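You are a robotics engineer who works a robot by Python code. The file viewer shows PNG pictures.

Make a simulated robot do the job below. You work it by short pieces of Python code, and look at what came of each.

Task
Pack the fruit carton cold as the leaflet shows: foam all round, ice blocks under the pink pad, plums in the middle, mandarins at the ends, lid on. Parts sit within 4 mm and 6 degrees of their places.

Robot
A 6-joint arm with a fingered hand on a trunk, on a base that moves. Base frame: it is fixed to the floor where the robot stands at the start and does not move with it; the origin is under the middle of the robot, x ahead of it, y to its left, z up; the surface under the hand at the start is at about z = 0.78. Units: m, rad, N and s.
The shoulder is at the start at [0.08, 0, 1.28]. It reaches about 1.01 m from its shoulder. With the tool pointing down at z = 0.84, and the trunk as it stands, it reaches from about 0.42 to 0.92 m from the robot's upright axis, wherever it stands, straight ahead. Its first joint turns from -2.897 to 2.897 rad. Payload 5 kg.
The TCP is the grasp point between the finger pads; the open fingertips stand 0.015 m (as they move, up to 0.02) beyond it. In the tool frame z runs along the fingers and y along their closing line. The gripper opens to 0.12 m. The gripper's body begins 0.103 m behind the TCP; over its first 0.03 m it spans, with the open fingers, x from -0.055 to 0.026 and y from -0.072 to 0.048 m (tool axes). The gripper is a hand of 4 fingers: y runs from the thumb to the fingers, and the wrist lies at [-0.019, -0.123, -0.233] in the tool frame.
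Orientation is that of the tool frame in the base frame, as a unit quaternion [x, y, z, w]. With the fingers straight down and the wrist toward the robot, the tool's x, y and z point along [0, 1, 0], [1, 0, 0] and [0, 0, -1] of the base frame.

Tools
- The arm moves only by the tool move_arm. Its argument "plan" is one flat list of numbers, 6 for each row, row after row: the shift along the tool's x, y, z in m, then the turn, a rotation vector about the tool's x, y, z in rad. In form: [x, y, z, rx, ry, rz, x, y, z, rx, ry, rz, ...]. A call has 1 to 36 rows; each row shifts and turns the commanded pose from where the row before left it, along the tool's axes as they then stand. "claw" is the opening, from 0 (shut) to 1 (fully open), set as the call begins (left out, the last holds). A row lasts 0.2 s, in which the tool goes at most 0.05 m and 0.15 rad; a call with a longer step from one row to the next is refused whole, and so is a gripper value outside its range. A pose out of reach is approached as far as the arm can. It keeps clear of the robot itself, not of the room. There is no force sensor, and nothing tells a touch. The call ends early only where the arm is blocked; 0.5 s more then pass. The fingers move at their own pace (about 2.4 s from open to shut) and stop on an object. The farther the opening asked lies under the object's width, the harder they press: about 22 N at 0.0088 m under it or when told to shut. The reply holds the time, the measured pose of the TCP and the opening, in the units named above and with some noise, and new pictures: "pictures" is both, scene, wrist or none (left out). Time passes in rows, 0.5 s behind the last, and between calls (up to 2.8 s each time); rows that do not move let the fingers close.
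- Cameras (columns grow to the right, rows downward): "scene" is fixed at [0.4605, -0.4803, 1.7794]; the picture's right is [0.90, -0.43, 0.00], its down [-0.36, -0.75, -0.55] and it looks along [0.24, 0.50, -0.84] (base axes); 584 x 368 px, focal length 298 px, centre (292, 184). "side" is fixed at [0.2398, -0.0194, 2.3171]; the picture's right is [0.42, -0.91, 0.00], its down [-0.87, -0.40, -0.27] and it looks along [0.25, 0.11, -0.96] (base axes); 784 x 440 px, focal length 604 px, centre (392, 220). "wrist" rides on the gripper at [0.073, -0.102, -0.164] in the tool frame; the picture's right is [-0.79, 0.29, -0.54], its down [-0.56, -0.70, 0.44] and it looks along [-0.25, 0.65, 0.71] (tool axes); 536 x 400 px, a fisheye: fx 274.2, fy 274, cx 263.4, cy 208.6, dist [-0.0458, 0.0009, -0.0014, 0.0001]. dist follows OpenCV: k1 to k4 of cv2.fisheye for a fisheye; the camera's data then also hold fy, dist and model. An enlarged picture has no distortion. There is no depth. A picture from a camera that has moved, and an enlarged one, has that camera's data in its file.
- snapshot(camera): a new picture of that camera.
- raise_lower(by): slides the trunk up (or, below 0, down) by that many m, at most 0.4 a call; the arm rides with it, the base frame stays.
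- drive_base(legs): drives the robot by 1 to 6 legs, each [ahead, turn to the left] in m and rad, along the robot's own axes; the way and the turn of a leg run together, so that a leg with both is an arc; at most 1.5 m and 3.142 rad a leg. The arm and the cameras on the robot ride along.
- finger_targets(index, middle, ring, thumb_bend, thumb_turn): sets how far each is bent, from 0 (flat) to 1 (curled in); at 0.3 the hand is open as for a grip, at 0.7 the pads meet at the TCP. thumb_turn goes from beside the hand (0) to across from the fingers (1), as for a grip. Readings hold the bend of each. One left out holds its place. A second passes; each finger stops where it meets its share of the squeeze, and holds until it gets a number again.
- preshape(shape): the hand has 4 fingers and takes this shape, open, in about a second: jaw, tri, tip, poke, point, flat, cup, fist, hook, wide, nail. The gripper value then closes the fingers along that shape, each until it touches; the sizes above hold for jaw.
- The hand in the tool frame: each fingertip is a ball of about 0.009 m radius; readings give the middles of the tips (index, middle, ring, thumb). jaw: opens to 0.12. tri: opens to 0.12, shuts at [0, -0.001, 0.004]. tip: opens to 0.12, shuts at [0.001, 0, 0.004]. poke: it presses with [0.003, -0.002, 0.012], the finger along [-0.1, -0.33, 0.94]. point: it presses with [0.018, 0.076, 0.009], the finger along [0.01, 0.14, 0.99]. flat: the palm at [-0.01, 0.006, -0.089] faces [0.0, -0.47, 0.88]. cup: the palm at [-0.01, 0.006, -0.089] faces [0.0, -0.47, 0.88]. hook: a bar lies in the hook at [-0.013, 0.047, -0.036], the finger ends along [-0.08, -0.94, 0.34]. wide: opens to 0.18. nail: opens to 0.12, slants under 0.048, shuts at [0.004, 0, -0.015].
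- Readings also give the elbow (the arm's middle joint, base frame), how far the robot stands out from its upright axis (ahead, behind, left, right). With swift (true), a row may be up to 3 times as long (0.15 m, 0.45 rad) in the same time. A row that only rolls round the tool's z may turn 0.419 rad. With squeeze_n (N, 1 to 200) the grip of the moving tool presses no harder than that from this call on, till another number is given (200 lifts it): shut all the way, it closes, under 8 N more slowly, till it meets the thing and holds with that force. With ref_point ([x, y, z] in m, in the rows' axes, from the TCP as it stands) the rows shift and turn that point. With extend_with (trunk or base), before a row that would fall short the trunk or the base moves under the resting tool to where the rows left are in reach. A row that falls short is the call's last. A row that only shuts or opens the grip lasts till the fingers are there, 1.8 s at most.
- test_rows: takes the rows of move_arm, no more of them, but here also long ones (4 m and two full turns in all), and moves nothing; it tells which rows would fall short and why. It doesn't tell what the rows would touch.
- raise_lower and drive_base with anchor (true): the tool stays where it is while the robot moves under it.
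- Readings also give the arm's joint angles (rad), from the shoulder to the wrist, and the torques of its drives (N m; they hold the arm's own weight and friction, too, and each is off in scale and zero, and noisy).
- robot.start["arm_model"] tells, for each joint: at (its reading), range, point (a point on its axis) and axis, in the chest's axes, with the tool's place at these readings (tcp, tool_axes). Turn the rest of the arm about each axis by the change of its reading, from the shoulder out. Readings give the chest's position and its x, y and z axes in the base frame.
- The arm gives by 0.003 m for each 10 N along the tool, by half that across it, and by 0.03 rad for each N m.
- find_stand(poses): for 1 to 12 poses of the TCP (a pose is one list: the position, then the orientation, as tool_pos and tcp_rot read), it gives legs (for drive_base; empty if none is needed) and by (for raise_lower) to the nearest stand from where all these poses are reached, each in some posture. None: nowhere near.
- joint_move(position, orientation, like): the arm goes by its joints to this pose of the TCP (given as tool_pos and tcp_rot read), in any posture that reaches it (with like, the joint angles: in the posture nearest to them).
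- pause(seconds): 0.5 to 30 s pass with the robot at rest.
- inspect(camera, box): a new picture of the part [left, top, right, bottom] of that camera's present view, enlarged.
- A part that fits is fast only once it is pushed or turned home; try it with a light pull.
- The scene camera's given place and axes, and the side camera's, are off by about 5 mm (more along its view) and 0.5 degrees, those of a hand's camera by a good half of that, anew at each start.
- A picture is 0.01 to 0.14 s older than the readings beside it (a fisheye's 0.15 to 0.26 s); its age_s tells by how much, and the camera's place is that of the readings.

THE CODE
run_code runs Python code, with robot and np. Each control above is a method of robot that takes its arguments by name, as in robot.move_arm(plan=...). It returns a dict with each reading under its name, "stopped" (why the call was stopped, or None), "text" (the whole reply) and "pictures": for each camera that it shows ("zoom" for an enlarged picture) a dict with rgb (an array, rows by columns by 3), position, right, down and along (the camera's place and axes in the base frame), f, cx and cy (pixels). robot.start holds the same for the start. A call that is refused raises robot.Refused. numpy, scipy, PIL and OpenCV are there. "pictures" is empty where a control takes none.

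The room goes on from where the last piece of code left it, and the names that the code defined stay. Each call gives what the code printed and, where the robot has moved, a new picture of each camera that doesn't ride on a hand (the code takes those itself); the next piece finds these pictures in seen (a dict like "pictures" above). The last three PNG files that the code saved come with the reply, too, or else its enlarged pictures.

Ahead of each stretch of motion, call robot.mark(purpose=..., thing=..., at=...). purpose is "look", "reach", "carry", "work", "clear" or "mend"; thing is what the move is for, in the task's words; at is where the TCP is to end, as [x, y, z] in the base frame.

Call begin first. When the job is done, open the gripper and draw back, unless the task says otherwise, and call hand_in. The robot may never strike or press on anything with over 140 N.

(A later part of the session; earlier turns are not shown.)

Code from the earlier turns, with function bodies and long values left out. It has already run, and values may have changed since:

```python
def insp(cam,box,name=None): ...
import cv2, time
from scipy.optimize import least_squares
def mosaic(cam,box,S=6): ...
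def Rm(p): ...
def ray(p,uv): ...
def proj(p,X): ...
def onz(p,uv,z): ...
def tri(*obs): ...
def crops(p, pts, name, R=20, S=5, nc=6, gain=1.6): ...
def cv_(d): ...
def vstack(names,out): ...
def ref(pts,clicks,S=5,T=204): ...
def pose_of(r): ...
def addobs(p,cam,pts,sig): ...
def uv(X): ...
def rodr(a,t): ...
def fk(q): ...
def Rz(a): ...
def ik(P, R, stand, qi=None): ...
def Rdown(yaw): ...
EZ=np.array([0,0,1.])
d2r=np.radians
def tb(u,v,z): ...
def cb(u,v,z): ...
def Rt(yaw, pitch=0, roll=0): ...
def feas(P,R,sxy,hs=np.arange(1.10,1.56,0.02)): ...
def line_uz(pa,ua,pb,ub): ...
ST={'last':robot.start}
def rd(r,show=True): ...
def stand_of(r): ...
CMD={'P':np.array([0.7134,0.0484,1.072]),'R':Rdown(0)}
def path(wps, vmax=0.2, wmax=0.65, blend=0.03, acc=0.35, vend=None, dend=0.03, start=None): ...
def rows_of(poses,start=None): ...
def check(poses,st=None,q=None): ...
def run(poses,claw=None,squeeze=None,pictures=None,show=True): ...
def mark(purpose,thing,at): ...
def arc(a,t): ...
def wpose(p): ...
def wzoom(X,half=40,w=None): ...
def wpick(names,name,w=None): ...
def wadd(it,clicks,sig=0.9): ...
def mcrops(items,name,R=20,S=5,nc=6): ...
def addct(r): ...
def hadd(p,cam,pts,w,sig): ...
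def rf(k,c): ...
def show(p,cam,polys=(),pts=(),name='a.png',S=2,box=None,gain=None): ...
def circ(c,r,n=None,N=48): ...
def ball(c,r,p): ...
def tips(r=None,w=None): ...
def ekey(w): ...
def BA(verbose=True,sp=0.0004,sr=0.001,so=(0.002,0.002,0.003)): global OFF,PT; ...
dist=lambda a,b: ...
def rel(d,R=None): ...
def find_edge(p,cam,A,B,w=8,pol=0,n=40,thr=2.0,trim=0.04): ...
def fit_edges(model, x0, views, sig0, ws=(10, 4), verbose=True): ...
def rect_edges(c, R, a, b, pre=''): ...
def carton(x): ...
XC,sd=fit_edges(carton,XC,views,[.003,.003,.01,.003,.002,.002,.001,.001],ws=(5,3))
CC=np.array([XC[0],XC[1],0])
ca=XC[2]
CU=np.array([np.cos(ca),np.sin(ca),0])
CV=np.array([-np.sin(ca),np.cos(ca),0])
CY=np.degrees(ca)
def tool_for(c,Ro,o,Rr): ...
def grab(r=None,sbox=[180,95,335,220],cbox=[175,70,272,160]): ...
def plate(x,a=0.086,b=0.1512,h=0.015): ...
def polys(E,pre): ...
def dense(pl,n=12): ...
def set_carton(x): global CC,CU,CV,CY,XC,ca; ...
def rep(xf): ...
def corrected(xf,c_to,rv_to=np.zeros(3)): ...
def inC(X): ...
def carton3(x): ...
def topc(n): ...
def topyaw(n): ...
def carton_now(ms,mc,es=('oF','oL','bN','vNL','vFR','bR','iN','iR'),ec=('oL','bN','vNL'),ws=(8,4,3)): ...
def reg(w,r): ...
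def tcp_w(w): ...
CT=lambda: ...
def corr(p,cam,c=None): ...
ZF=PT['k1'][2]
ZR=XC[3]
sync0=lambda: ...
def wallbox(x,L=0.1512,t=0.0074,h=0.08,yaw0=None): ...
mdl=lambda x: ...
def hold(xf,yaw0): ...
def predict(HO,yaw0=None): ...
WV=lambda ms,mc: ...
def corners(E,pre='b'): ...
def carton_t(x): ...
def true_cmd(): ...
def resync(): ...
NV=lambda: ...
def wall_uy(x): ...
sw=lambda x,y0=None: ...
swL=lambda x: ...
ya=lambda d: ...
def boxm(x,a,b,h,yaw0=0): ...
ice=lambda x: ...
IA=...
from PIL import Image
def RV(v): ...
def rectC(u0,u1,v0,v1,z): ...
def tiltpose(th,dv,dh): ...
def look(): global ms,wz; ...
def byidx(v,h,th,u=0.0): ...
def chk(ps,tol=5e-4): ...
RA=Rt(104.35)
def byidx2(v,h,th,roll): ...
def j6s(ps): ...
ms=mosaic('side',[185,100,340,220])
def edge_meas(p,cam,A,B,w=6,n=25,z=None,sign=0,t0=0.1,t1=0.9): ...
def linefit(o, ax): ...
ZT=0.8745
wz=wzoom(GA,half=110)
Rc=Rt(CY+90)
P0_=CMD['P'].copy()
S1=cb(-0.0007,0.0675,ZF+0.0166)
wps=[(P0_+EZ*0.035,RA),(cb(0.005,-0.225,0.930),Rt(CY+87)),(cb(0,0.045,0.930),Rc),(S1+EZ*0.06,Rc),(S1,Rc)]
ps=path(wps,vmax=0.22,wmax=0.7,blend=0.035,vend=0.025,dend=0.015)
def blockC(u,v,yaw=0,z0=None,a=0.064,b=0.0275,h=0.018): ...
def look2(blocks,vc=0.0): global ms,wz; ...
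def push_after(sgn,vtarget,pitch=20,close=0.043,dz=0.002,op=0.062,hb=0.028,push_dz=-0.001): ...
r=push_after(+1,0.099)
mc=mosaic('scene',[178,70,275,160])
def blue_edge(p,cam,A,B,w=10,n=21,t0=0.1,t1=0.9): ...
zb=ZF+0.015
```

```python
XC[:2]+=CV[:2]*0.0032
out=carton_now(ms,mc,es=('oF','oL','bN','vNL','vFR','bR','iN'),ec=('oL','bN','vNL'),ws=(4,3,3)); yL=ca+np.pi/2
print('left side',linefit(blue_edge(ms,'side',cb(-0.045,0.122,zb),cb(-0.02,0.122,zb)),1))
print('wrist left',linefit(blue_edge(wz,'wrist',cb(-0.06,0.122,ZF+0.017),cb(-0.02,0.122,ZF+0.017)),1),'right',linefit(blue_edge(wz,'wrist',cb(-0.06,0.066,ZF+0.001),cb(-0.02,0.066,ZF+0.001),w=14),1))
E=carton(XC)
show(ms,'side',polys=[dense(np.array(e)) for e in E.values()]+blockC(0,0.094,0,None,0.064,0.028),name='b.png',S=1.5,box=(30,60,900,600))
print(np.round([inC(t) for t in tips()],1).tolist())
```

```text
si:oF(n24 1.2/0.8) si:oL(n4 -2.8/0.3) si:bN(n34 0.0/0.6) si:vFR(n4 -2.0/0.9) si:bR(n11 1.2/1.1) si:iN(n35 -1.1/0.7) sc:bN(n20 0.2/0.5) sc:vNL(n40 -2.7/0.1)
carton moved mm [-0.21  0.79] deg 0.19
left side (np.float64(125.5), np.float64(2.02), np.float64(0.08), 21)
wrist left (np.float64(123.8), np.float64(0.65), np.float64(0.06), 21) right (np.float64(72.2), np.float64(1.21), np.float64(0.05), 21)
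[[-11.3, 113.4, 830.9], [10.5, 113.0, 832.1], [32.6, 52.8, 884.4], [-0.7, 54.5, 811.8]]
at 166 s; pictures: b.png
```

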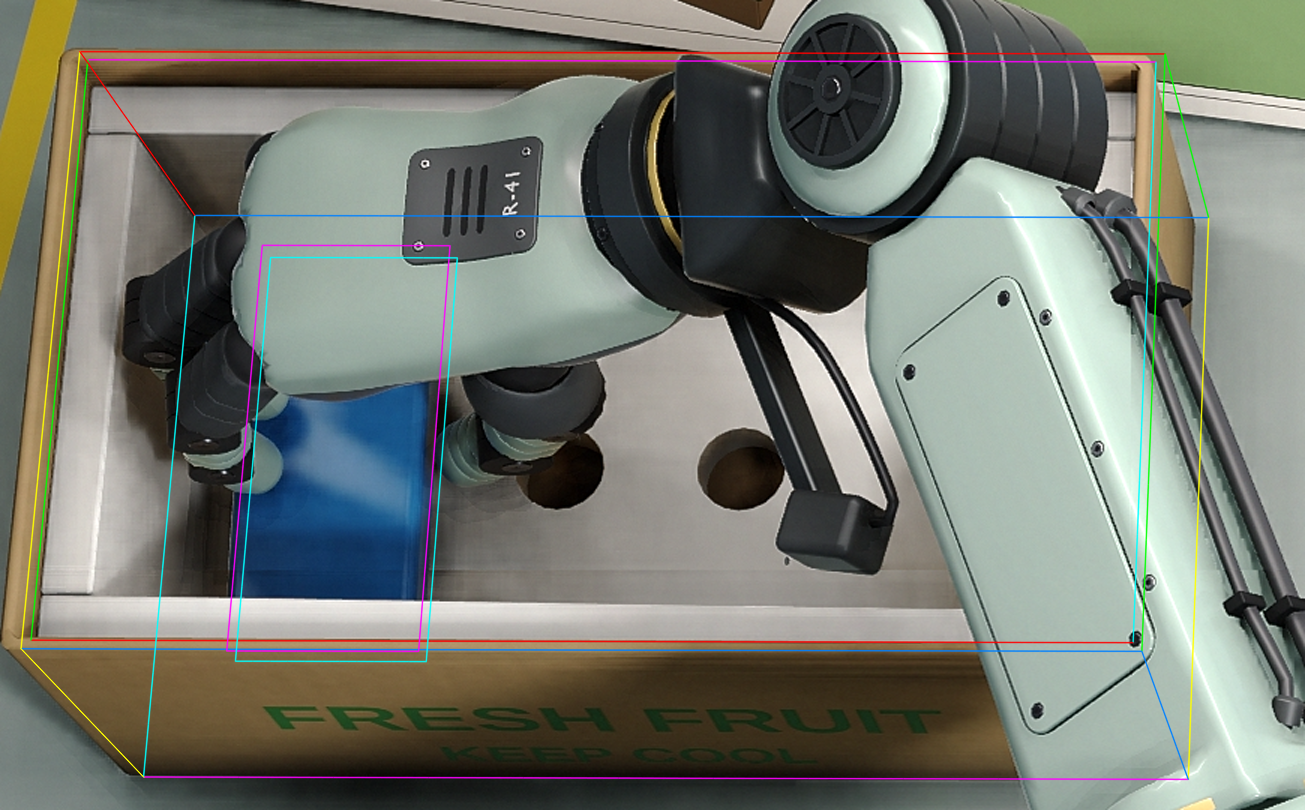

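```python
print(XC,CC,ca,CY)
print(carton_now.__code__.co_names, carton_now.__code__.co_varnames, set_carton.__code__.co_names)
print({k:np.round(inC(np.array(v)[0]),1) for k,v in E.items()})
pc=corr(ms,'side')
for nm,px in dict(FL=(62/1.5+30,50/1.5+60),NL=(2/1.5+30,643/1.5+60),FR=(1150/1.5+30,57/1.5+60)).items(): print(nm,np.round(inC(onz(pc,px,ZR)),1))
```

```text
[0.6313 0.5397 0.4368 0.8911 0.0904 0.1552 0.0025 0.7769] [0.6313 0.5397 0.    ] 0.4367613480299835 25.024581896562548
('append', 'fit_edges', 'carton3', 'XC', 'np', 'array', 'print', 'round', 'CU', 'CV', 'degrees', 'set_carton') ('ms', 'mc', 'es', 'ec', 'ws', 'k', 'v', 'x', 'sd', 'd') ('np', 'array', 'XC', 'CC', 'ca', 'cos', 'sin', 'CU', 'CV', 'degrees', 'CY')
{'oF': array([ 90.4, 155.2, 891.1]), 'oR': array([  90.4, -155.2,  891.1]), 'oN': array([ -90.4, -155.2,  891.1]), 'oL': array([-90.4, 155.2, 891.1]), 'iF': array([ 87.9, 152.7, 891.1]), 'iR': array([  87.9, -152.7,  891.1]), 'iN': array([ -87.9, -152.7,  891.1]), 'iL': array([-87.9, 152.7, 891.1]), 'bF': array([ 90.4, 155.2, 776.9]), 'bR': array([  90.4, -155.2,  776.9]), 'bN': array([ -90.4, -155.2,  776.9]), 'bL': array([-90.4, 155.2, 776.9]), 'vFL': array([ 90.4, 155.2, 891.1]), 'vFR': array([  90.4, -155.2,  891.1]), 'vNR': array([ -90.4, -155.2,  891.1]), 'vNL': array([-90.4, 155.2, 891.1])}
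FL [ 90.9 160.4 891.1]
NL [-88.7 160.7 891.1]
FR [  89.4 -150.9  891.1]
at 166 s; pictures: none, as the robot has not moved
```

```python
XC[:2]+=CV[:2]*0.005; XC[2]=0.432
out=carton_now(ms,mc,es=('oF','oL','bN','vNL','vFR','bR','iN'),ec=('oL','bN','vNL'),ws=(5,3,3)); yL=ca+np.pi/2
print(XC,CY)
print('left side',linefit(blue_edge(ms,'side',cb(-0.045,0.117,zb),cb(-0.02,0.117,zb)),1))
print('wrist left',linefit(blue_edge(wz,'wrist',cb(-0.06,0.117,ZF+0.017),cb(-0.02,0.117,ZF+0.017)),1),'right',linefit(blue_edge(wz,'wrist',cb(-0.06,0.061,ZF+0.001),cb(-0.02,0.061,ZF+0.001),w=14),1))
E=carton(XC)
show(ms,'side',polys=[dense(np.array(E[k])) for k in ('oF','oL','bN','vNL','vFR','bR','iN')]+blockC(0,0.088,0,None,0.064,0.028),name='b.png',S=1.5,box=(30,60,900,600))
print(np.round([inC(t) for t in tips()],1).tolist())
```

```text
si:oF(n25 0.6/0.4) si:oL(n40 0.8/0.2) si:bN(n35 0.6/0.2) si:vNL(n39 0.8/0.7) si:vFR(n39 -0.0/0.1) si:bR(n17 1.0/0.4) si:iN(n37 -0.5/0.2) sc:oL(n36 0.2/0.6) sc:bN(n19 0.4/0.3) sc:vNL(n40 -0.5/0.0)
carton moved mm [ 0.21 -0.15] deg 0.07
[0.6295 0.5442 0.4332 0.8911 0.0904 0.1552 0.0025 0.7769] 24.817755237419284
left side (np.float64(120.6), np.float64(2.21), np.float64(0.08), 21)
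wrist left (np.float64(118.8), np.float64(0.74), np.float64(0.06), 21) right (np.float64(67.4), np.float64(1.42), np.float64(0.04), 21)
[[-11.9, 108.5, 830.9], [9.9, 108.2, 832.1], [32.2, 48.0, 884.4], [-1.1, 49.6, 811.8]]
at 166 s; pictures: b.png
```

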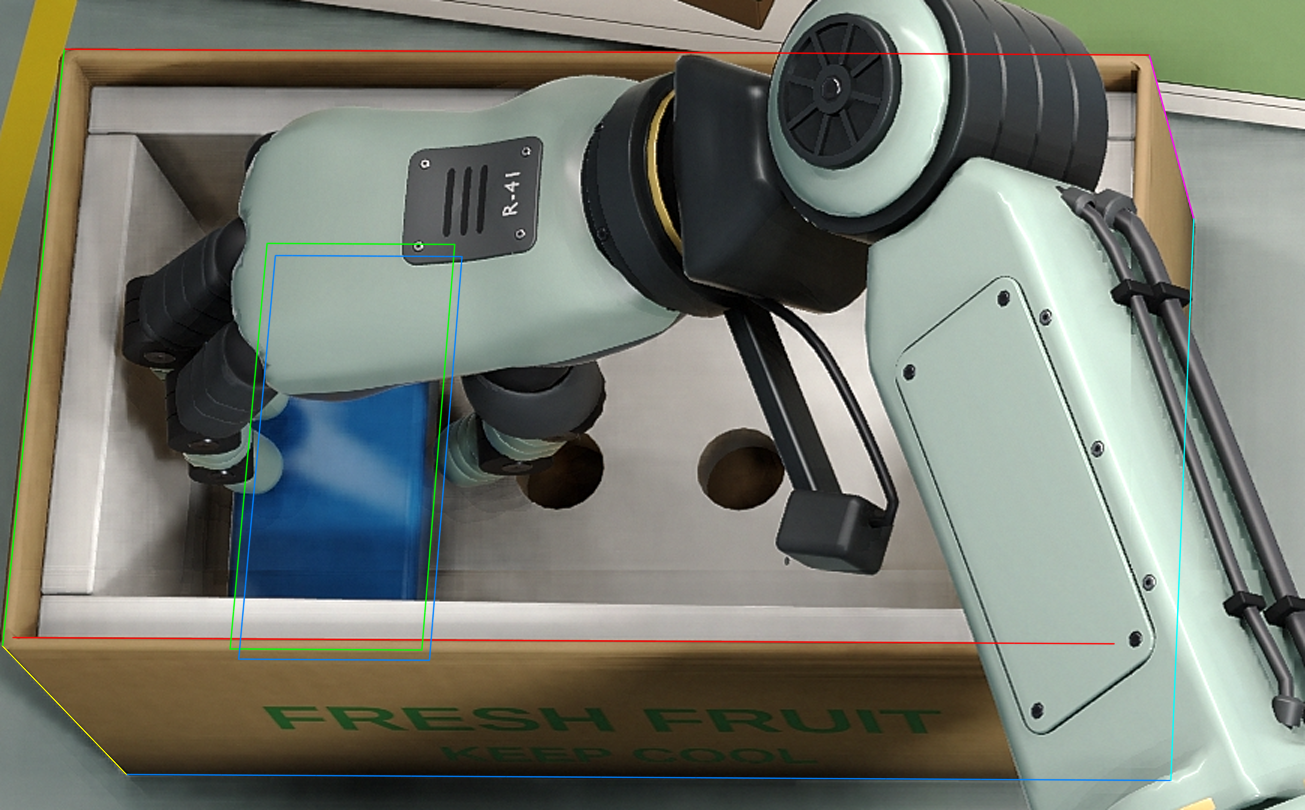

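```python
resync()
P0_=CMD['P'].copy(); R0_=CMD['R'].copy()
tp=np.array([0,-0.0316,0.003]); C=P0_+R0_@tp
off=np.array(ST['last']['tool_pos'])-P0_
tp2=np.array([0,-0.0283,0.003])
Rf=RV(CU*d2r(11))@R0_
d=0.0627-inC(C+off+Rf@(tp2-tp))[1]/1000; print(d)
ps=[]
for s,t in ((0.2,0.0),(0.5,0.2),(0.8,0.5),(1,0.8),(1,1)):
    R=RV(CU*d2r(11*s))@R0_; ps.append((C+CV*d*t-EZ*0.0045*s-R@tp,R))
chk(ps)
r=run(ps,claw=0.0365/0.12)
print(np.round([inC(t) for t in tips()],1).tolist(), r['fingertips'])
look2([(0,0.099,0,None,0.064,0.0275)],0.09)
mc=mosaic('scene',[178,70,275,160])
out=carton_now(ms,mc,es=('oF','oL','bN','vNL','vFR','bR','iN'),ec=('oL','bN','vNL'),ws=(5,3,3)); yL=ca+np.pi/2
print('left side',linefit(blue_edge(ms,'side',cb(-0.045,0.126,zb),cb(-0.02,0.126,zb)),1))
print('wrist left',linefit(blue_edge(wz,'wrist',cb(-0.06,0.125,ZF+0.017),cb(-0.02,0.125,ZF+0.017)),1),'right',linefit(blue_edge(wz,'wrist',cb(-0.06,0.073,ZF+0.001),cb(-0.02,0.073,ZF+0.001),w=14),1))
```

```text
24 true - mine mm [ 0.6 -0.  -0.1] deg [-0.02 -0.01  0.02]
0.010206023552713314
rows 5 err 0.0000 j6 1.19 elbow bend 0.49 elbow z 1.07
t=167.3 stopped None pos [0.5931 0.6229 0.8274] yaw 114.62 z [-0.2159  0.4639 -0.8591] w 0.0364
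   off cmd mm [-0.1  0.8  3.2] deg [-0.24  0.04 -0.05]
[[-11.5, 112.6, 837.4], [11.3, 111.2, 837.2], [32.9, 46.5, 879.3], [0.0, 66.2, 811.1]] [[0.0116, 0.0273, 0.0046], [-0.0112, 0.0261, 0.0041], [-0.0328, -0.0079, -0.0652], [-0.0001, -0.026, 0.0035]]
si:oF(n35 0.2/0.6) si:oL(n40 1.0/0.2) si:bN(n31 0.5/0.3) si:vNL(n40 0.9/0.7) si:vFR(n14 -0.4/1.1) si:bR(n5 1.7/0.6) si:iN(n39 -0.5/0.3) sc:oL(n39 -0.2/0.3) sc:bN(n15 0.4/0.1) sc:vNL(n40 -0.4/0.0)
carton moved mm [-0.01  0.08] deg 0.05
left side (np.float64(130.8), np.float64(2.05), np.float64(0.03), 21)
wrist left (np.float64(134.8), np.float64(1.47), np.float64(0.11), 21) right (np.float64(82.2), np.float64(1.16), np.float64(0.05), 21)
at 167 s; pictures: scene, side, b.png, a.png
```

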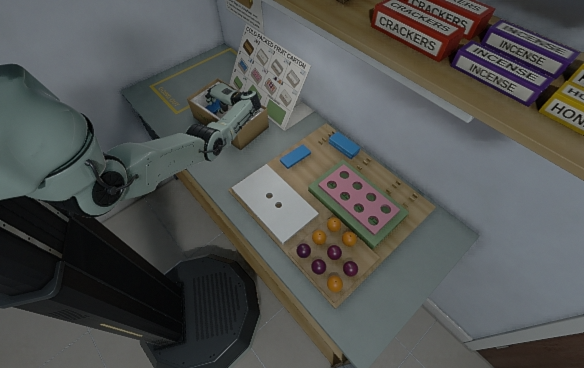

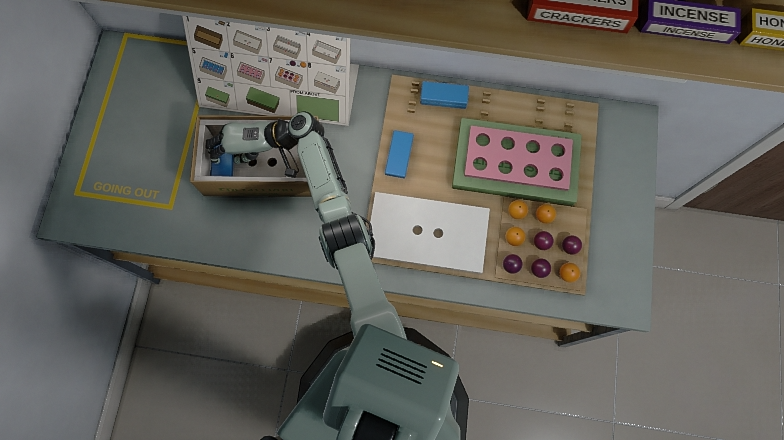

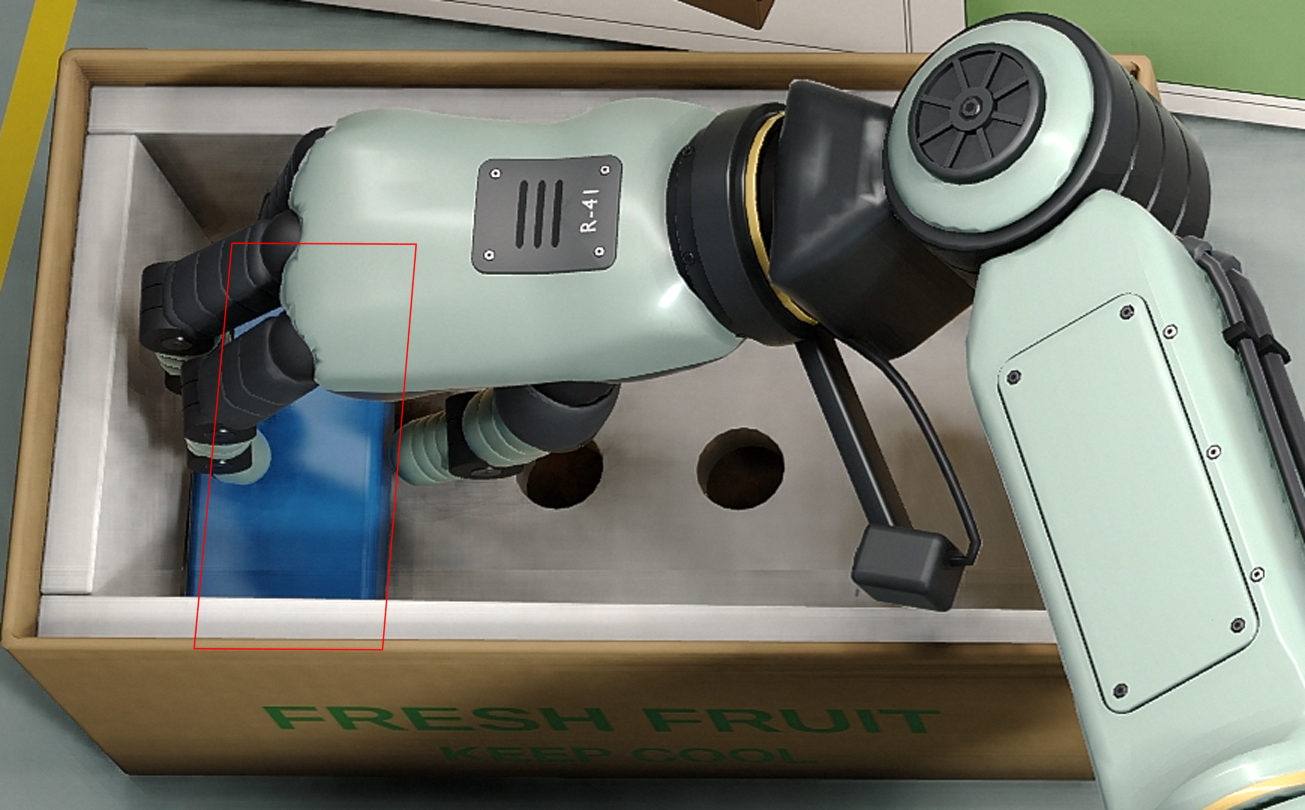

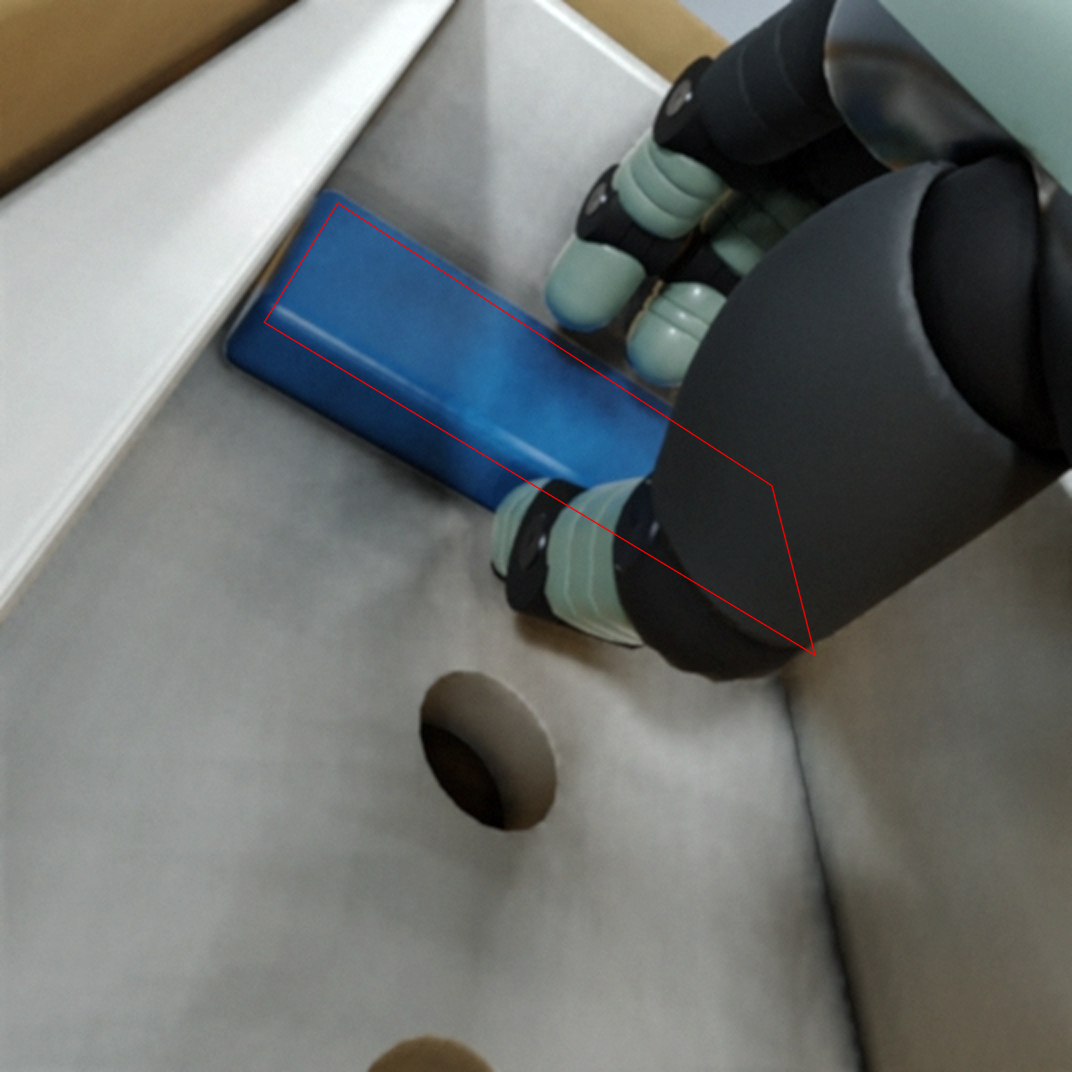

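```python
resync()
P0_=CMD['P'].copy(); R0_=CMD['R'].copy()
tf=np.array([0.0002,0.0267,0.0044]); F0=P0_+R0_@tf
off=np.array(ST['last']['tool_pos'])-P0_
F1=cb(0,0.099,ZF+0.018+0.009+0.0035)-off*0.5
ps=[]
for s in (0.2,0.5,0.8,1.0):
    R=RV(-CU*d2r(16*s))@R0_; ps.append((F0+(F1-F0)*s-R@tf,R))
chk(ps)
mark('mend','first ice block',ps[-1][0])
r=run(ps)
print(np.round([inC(t) for t in tips()],1).tolist(), r['joint torques'])
look2([(0,0.099,0,None,0.064,0.0275)],0.09)
print('left side',linefit(blue_edge(ms,'side',cb(-0.045,0.129,zb),cb(-0.02,0.129,zb)),1))
print('wrist left',linefit(blue_edge(wz,'wrist',cb(-0.06,0.130,ZF+0.017),cb(-0.025,0.130,ZF+0.017)),1),'right',linefit(blue_edge(wz,'wrist',cb(-0.06,0.078,ZF+0.001),cb(-0.02,0.078,ZF+0.001),w=14),1))
```

```text
24 true - mine mm [-0.3 -0.4 -0. ] deg [ 0.02 -0.02 -0.01]
rows 4 err 0.0000 j6 1.23 elbow bend 0.58 elbow z 1.07
t=168.6 stopped None pos [0.5987 0.6099 0.8229] yaw 114.74 z [-0.1051  0.2389 -0.9653] w 0.0381
   off cmd mm [-0.5  0.8 -0. ] deg [ 0.21 -0.13 -0.09]
[[-11.8, 100.1, 825.5], [10.7, 100.7, 826.5], [32.2, 47.7, 883.9], [-0.7, 41.0, 810.2]] [1.22, 20.34, -1.41, 7.29, 1.48, 0.06, 0.09]
left side (np.float64(132.7), np.float64(2.25), np.float64(0.07), 21)
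wrist left (np.float64(128.4), np.float64(1.31), np.float64(0.07), 21) right (np.float64(77.5), np.float64(1.69), np.float64(0.06), 21)
at 169 s; pictures: scene, side, b.png, a.png
```

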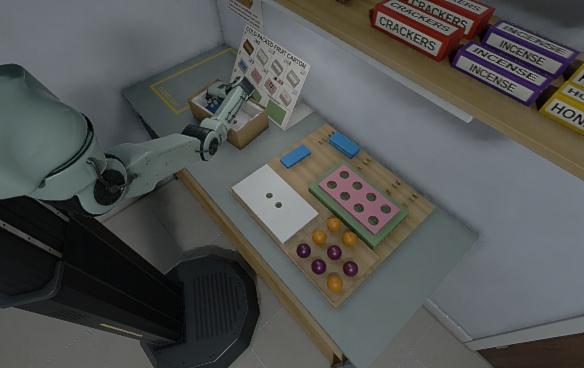

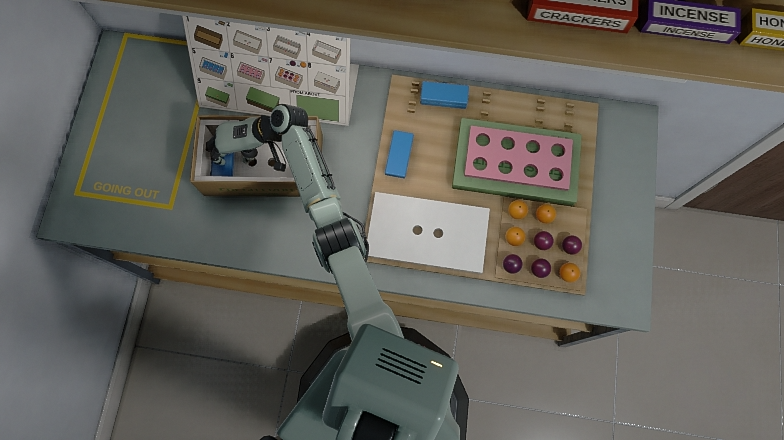

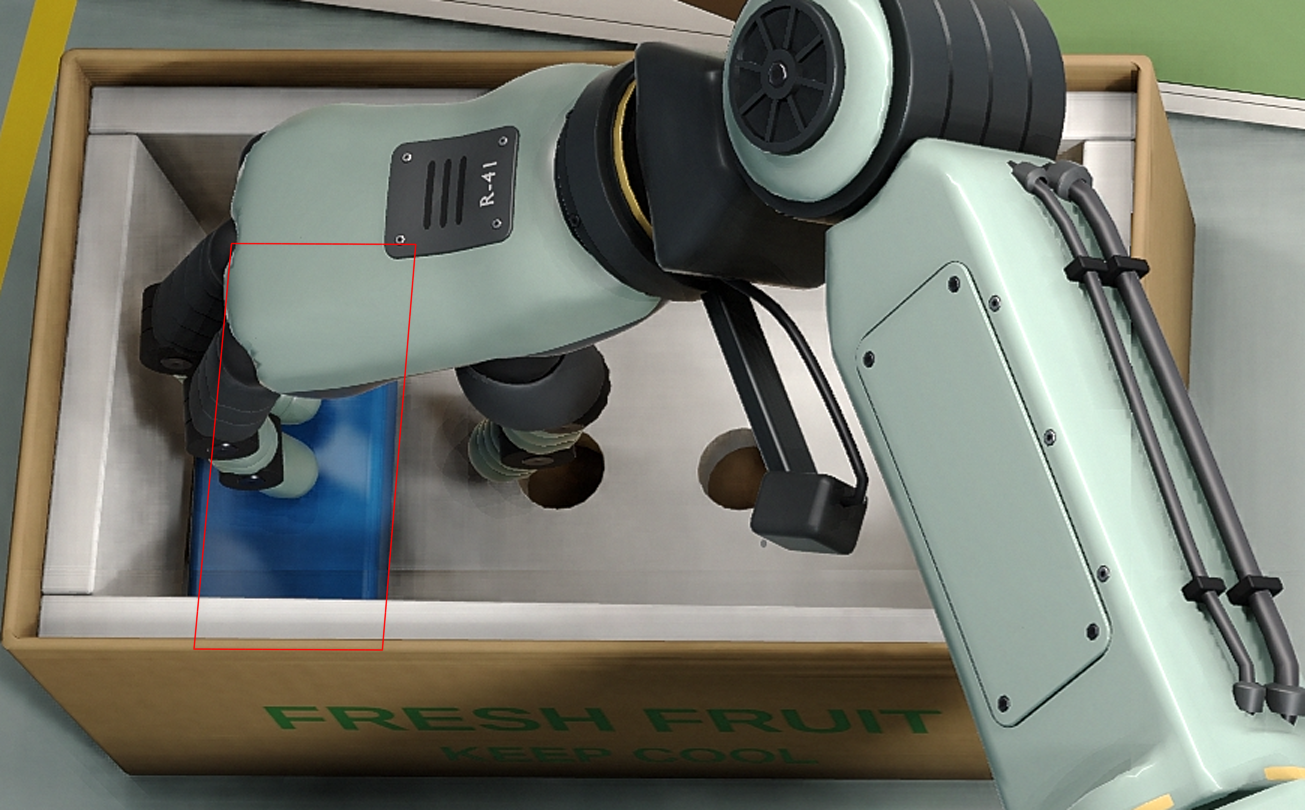

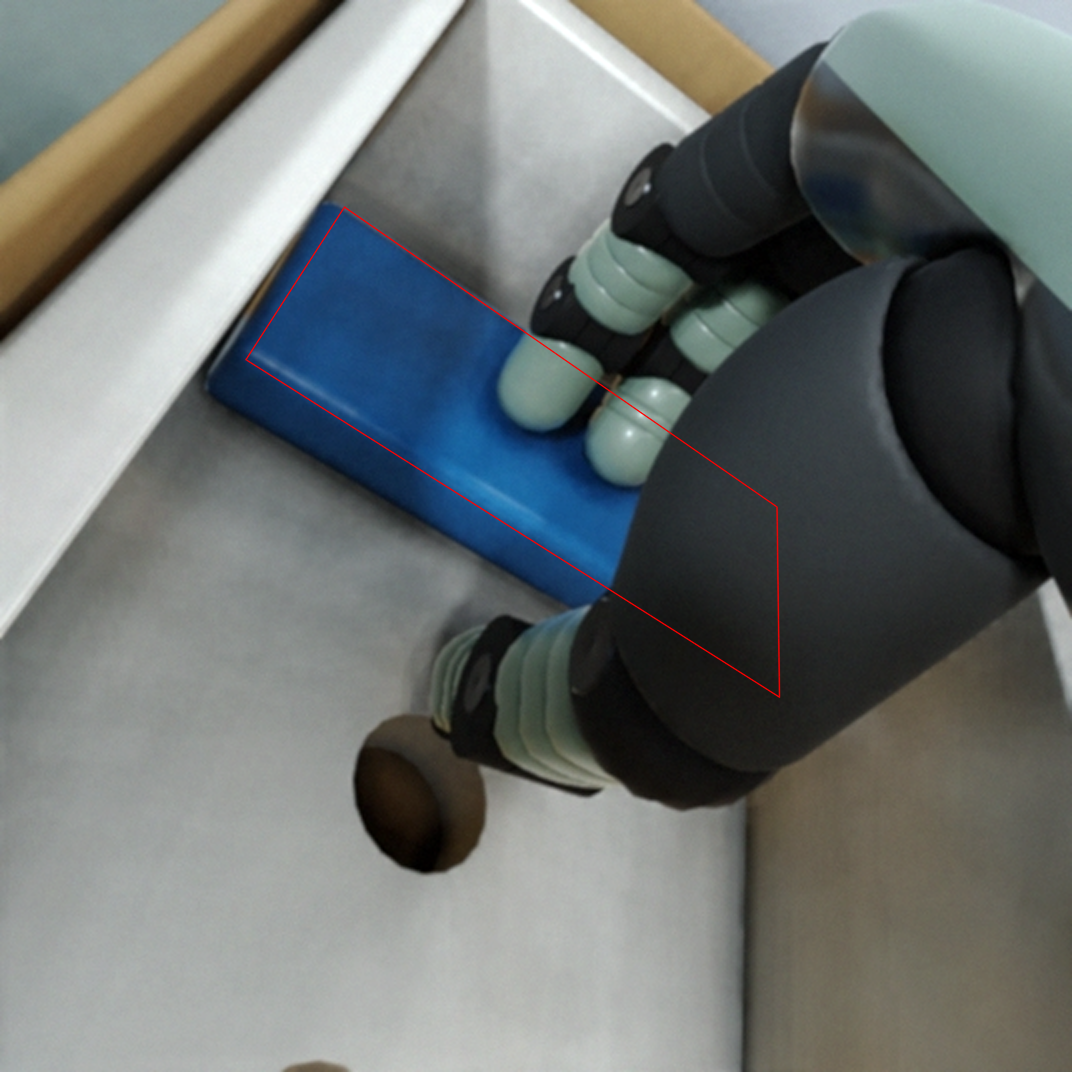

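```python
mi=mosaic('side',[370,65,500,190])
a=Image.fromarray(ms['rgb']).crop((130,300,330,470)).resize((1000,850),Image.BICUBIC)
a=np.asarray(a).astype(float); a=255*(a/255)**0.6
Image.fromarray(a.clip(0,255).astype('uint8')).save('a.png')
b=Image.fromarray(mi['rgb']).crop((60,380,300,700)).resize((720,960),Image.BICUBIC); b.save('b.png')
```

```text
at 169 s; pictures: a.png, b.png
```

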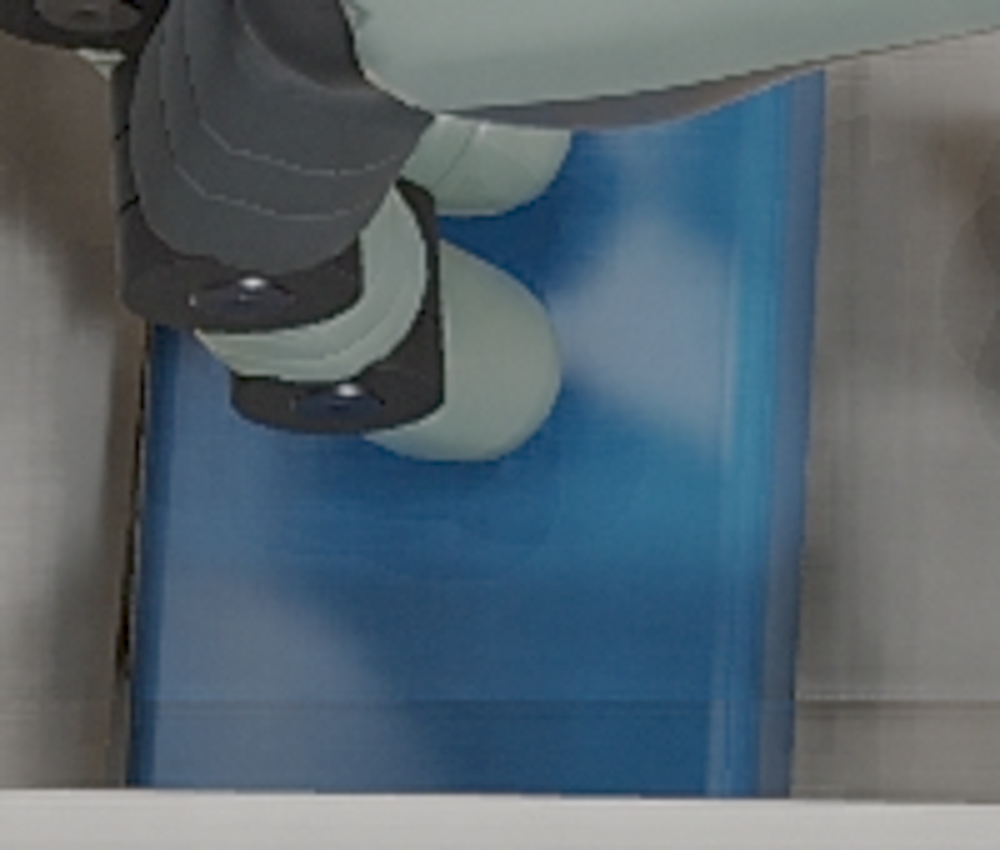

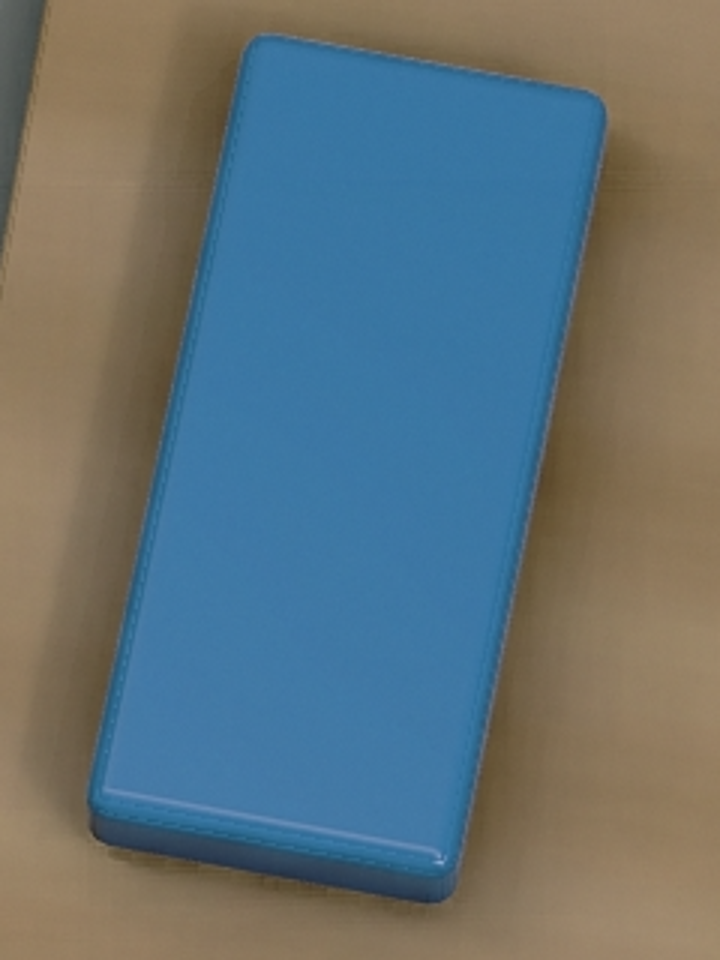

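```python
def rays_of(pc,UV):
    Rr=np.array([pc['right'],pc['down'],pc['along']],float)
    D=np.array([ray(pc,q)[1] if isinstance(ray(pc,q),tuple) else ray(pc,q) for q in UV[:1]])
    d=np.c_[(UV[:,0]-pc['cx'])/pc['f'],(UV[:,1]-pc['cy'])/pc['f'],np.ones(len(UV))]@Rr
    d/=np.linalg.norm(d,axis=1)[:,None]
    assert np.abs(d[0]-D[0]/np.linalg.norm(D[0])).max()<2e-4,(d[0],D[0])
    return np.array(pc['position'],float),d
def contour_pts(score,thr,minlen=80,step=2):
    from scipy.ndimage import gaussian_filter
    s=gaussian_filter(score,0.8); s2=cv2.resize(s,None,fx=2,fy=2,interpolation=cv2.INTER_LINEAR)
    cs,_=cv2.findContours((s2>thr).astype('uint8'),cv2.RETR_LIST,cv2.CHAIN_APPROX_NONE)
    pts=[(c[::step*2,0,:]+0.5)/2-0.5 for c in cs if len(c)>minlen*2]
    return np.vstack(pts) if pts else np.zeros((0,2))
def bluescore(p):
    a=p['rgb'].astype(float); return (a[...,2]-a[...,0])/(a.sum(2)+15)
BE=[(i,j) for i in range(8) for j in range(i+1,8) if bin(i^j).count('1')==1]
def box_res(O,d,c,R,hd,r):
    o=(O-c)@R; dd=d@R; h=np.array(hd)-r
    V8=np.array([[(1 if i&1 else -1)*h[0],(1 if i&2 else -1)*h[1],(1 if i&4 else -1)*h[2]] for i in range(8)])
    best=np.full(len(d),9.)
    for i,j in BE:
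        A=V8[i]-o; e=V8[j]-V8[i]
        Ap=A-dd*(dd@A)[:,None]; ep=e-dd*(dd@e)[:,None]
        t=np.clip(-(Ap*ep).sum(1)/((ep*ep).sum(1)+1e-15),0,1)
        best=np.minimum(best,np.linalg.norm(Ap+ep*t[:,None],axis=1))
    t1=(-h-o)/dd; t2=(h-o)/dd
    hit=np.minimum(t1,t2).max(1)<np.maximum(t1,t2).min(1)
    return np.where(hit,-0.02,best-r)
ICE=dict(a=0.064,b=0.0275,h=0.009,r=0.0035)
def fit_ice(viewsl,c0,yaw0,free=(),gate=(0.005,0.002,0.001),thr=0.10,name=None):
    obs=[]
    for p,cam in viewsl:
        pc=corr(p,cam); UV=contour_pts(bluescore(p),thr); O,d=rays_of(pc,UV); obs.append([O,d,UV])
    names=['x','y','yaw']+list(free); base=dict(ICE,x=c0[0],y=c0[1],z=c0[2],yaw=d2r(yaw0),rx=0.,ry=0.)
    x=np.array([base[n] for n in names]); x00=x.copy()
    def res(x,sel=None):
        g=dict(base,**dict(zip(names,x))); R=RV([0,0,g['yaw']])@RV([g['rx'],g['ry'],0])
        return [box_res(O,d if sel is None else d[sel[k]],np.array([g['x'],g['y'],g['z']]),R,(g['a'],g['b'],g['h']),g['r']) for k,(O,d,UV) in enumerate(obs)]
    for gt in gate:
        sel=[np.abs(q)<gt for q in res(x)]
        f=least_squares(lambda x:np.r_[np.concatenate(res(x,sel))/0.0003,(x-x00)/np.array([0.2 if n in('yaw','rx','ry') else 0.01 for n in names])],x,loss='cauchy',x_scale=[0.02 if n in('yaw','rx','ry') else 0.001 for n in names],diff_step=None)
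        x=f.x
    g=dict(base,**dict(zip(names,x))); rr=res(x,sel)
    sd=np.sqrt(np.diag(np.linalg.inv(f.jac.T@f.jac)))
    c=np.array([g['x'],g['y'],g['z']])
    print('ice: carton',np.round(inC(c),1),'yaw',round(np.degrees(g['yaw']),2),'(vs carton %.2f)'%(np.degrees(g['yaw'])-CY),{n:round(g[n]*(57.3 if n in('rx','ry') else 1000),2) for n in free},'n',[len(q) for q in rr],'rms',[round(np.sqrt(np.mean(q**2))*1000,2) if len(q) else None for q in rr],'sd',np.round(sd[:2]*1000,2))
    if name:
        im=viewsl[0][0]['rgb'].copy()
        for q in obs[0][2][sel[0]]: im[int(round(q[1])),int(round(q[0]))]=(255,0,0)
        Image.fromarray(im).save(name)
    return c,np.degrees(g['yaw']),g
cA2,yA2,g=fit_ice([(mi,'side')],np.r_[IA[:2],0.7876+0.009],14.35,free=('a','b','r'),name='b.png')
ICE.update(a=g['a'],b=g['b'],r=g['r']); print(cA2)
c1,y1,g=fit_ice([(ms,'side')],cb(0,0.102,ZF+0.009),CY,name='a.png')
c1w,y1w,g=fit_ice([(wz,'wrist')],cb(0,0.102,ZF+0.009),CY,free=('z',))
```

```text
ice: carton [  24.9 -366.4  796.6] yaw 14.11 (vs carton -10.75) {'a': np.float64(63.6), 'b': np.float64(27.62), 'r': np.float64(3.84)} n [378] rms [np.float64(0.1)] sd [0.03 0.02]
[0.8061 0.2223 0.7966]
ice: carton [ -0.  104.7 805.7] yaw 26.45 (vs carton 1.59) {} n [120] rms [np.float64(0.16)] sd [9.25 4.6 ]
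ice: carton [ -4.  104.  804.8] yaw 26.3 (vs carton 1.43) {'z': np.float64(804.84)} n [196] rms [np.float64(0.31)] sd [0.12 0.2 ]
at 169 s; pictures: b.png, a.png
```

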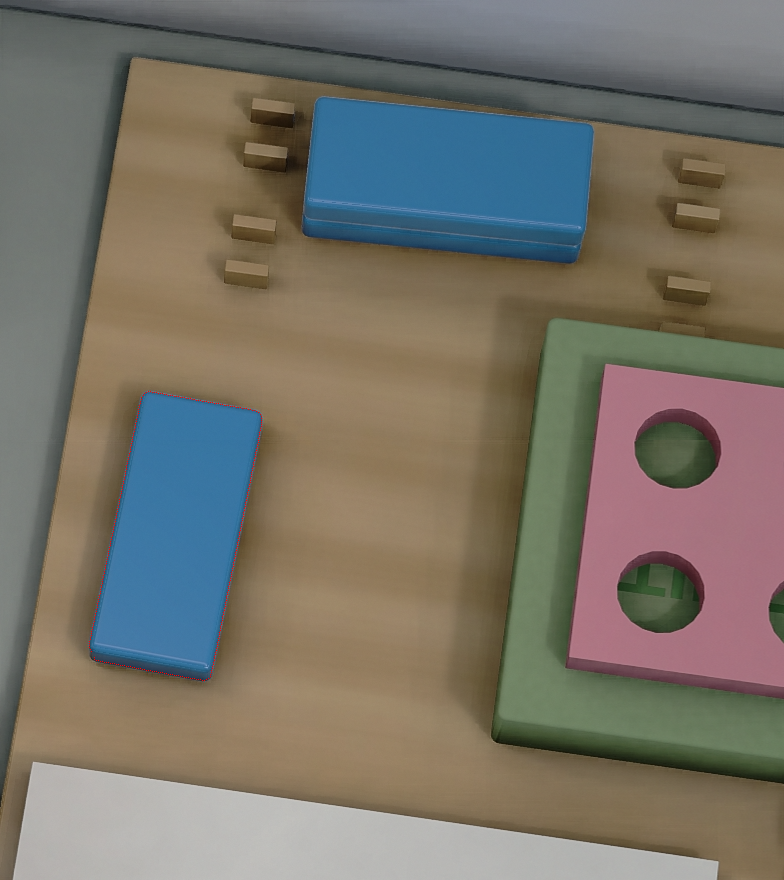

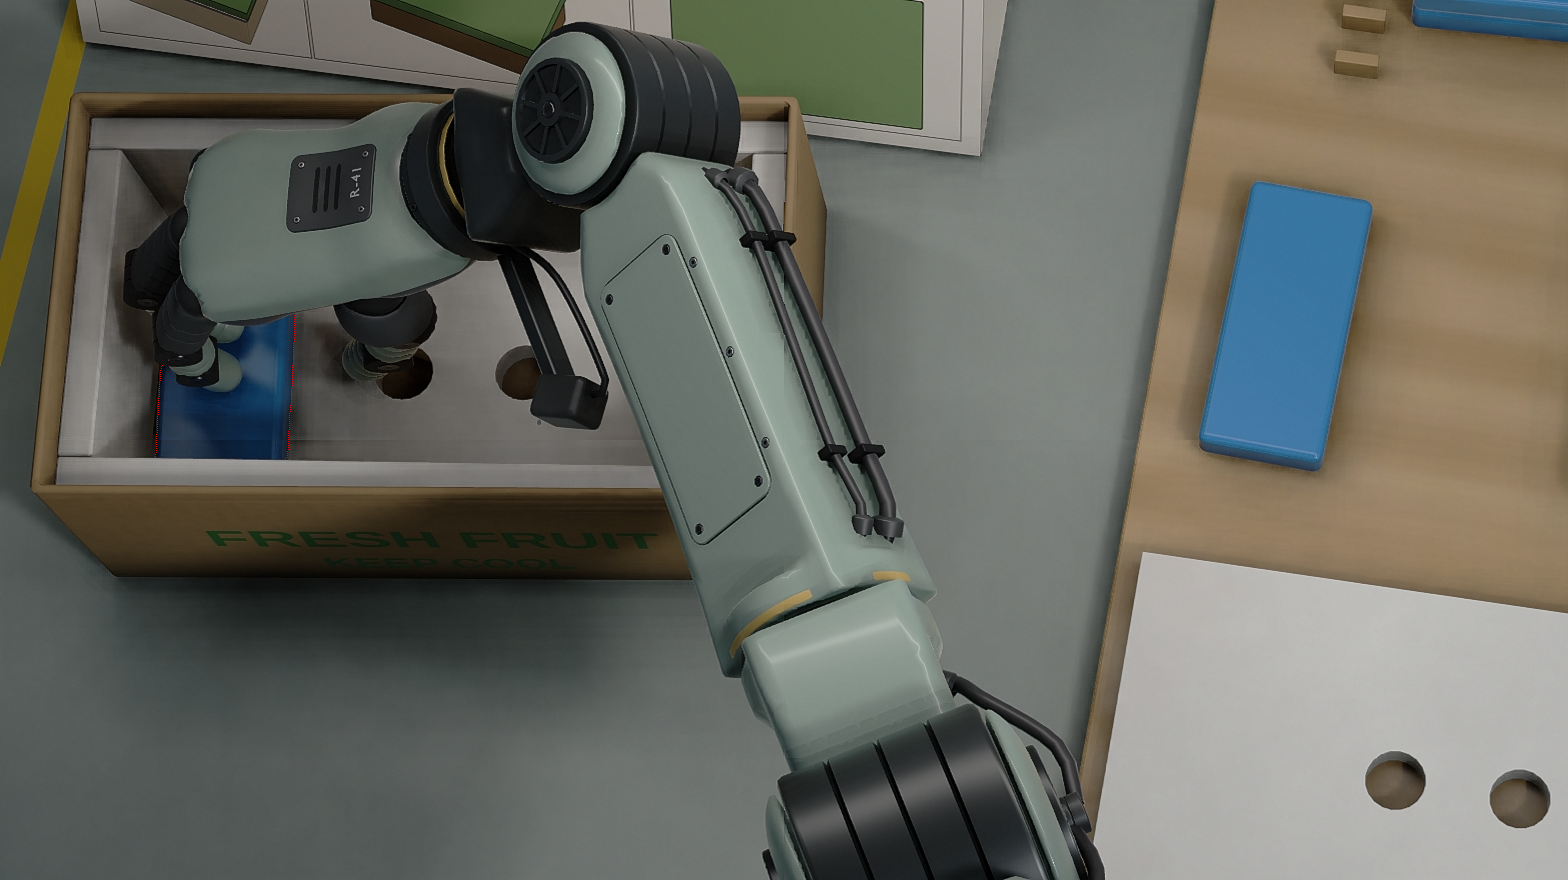

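```python
pc=corr(wz,'wrist')
# floor hole rim: points picked on its outline
g=wz['rgb'].astype(float); sc=(g[...,0]-g[...,2])/(g.sum(2)+15)+(90-g.mean(2))/300
UV=contour_pts(sc,0.03,minlen=40,step=1)
O,d=rays_of(pc,UV); X=O+d*((ZF-O[2])/d[:,2])[:,None]; Q=np.array([inC(x) for x in X])[:,:2]
m=np.abs(np.linalg.norm(Q-[0,26.2],axis=1)-13)<3.5
f=least_squares(lambda x:np.linalg.norm(Q[m]-x[:2],axis=1)-x[2],[0,26.2,13],loss='cauchy',f_scale=0.3); print('hole by wrist',f.x,m.sum())
g=ms['rgb'].astype(float); 
print('near wall top in (wrist)',linefit(edge_meas(wz,'wrist',cb(-.0705,0.0,ZT),cb(-.069,.12,ZT),w=14),0),'side',linefit(edge_meas(ms,'side',cb(-.0705,-0.06,ZT),cb(-.069,.13,ZT)),0))
show(wz,'wrist',polys=blockC(-0.004,0.104,1.45,None,0.0636,0.0276)+[circ(cb(0,0.0262,ZF),0.013)],name='a.png',S=2)
print(np.round(inC(np.array(ST['last']['tool_pos'])),1),np.round(inC(CMD['P']),1))
```

```text
hole by wrist [-0.9777 28.0321 14.5357] 131
near wall top in (wrist) (np.float64(-71.0), np.float64(0.71), np.float64(0.02), 25) side (np.float64(-70.7), np.float64(0.68), np.float64(0.07), 25)
[ -0.3  72.5 822.9] [ -0.2  71.5 822.9]
at 169 s; pictures: a.png
```

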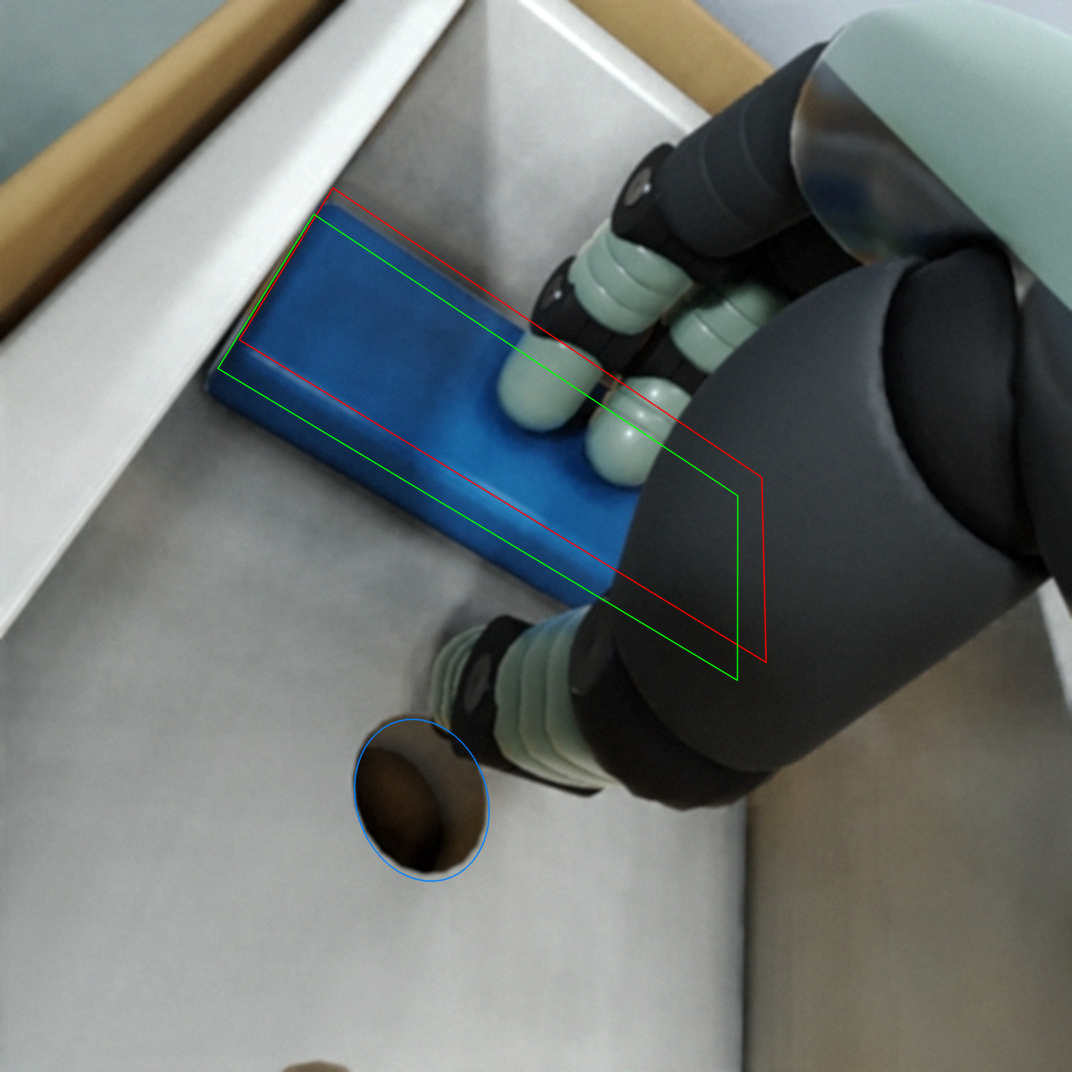

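```python
resync()
P=CMD['P'].copy(); R=CMD['R'].copy()
D=CU*0.0039-CV*0.0051; dn=-EZ*0.0039
ps=[(P+dn*0.6,R),(P+dn,R),(P+dn+D*0.3,R),(P+dn+D*0.7,R),(P+dn+D,R)]
r=run(ps)
print(np.round([inC(t) for t in tips()],1).tolist(), r['joint torques'])
look2([(0,0.099,0,None,0.0636,0.0276)],0.09)
mc=mosaic('scene',[178,70,275,160])
out=carton_now(ms,mc,es=('oF','oL','bN','vNL','vFR','bR','iN'),ec=('oL','bN','vNL'),ws=(5,3,3)); yL=ca+np.pi/2
c1,y1,g=fit_ice([(ms,'side')],cb(0,0.100,ZF+0.009),CY+1.4,thr=0.16,gate=(0.005,0.003,0.002))
c1w,y1w,g=fit_ice([(wz,'wrist')],cb(0,0.100,ZF+0.009),CY+1.4,free=('z',),thr=0.16)
print(np.round(inC(np.array(ST['last']['tool_pos']))-inC(CMD['P']),1))
```

```text
24 true - mine mm [ 0.4  0.3 -0.3] deg [-0.    0.01  0.  ]
t=170.3 stopped None pos [0.6044 0.6063 0.824 ] yaw 115.00 z [-0.11    0.2496 -0.9621] w 0.0372
   off cmd mm [-0.9 -0.1  5.3] deg [0.88 0.09 0.15]
[[-8.3, 94.3, 827.0], [15.2, 96.6, 826.9], [35.9, 41.5, 884.8], [3.4, 39.8, 813.7]] [1.39, 16.78, -1.42, 5.72, -0.83, 0.08, 0.09]
si:oF(n23 0.8/0.7) si:oL(n40 1.1/0.1) si:bN(n35 0.6/0.2) si:vNL(n39 0.7/0.6) si:vFR(n40 -0.2/0.2) si:bR(n18 1.6/0.8) si:iN(n37 -0.6/0.3) sc:oL(n38 -0.1/0.4) sc:bN(n21 0.5/0.3) sc:vNL(n40 -0.5/0.1)
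carton moved mm [ 0.14 -0.33] deg -0.04
ice: carton [  0.1 105.  805.7] yaw 26.81 (vs carton 1.99) {} n [140] rms [np.float64(0.47)] sd [9.89 5.  ]
ice: carton [ -4.8 105.5 804.3] yaw 26.21 (vs carton 1.39) {'z': np.float64(804.31)} n [201] rms [np.float64(0.18)] sd [0.11 0.2 ]
[-0.8  0.3  5.3]
at 170 s; pictures: scene, side, b.png, a.png
```

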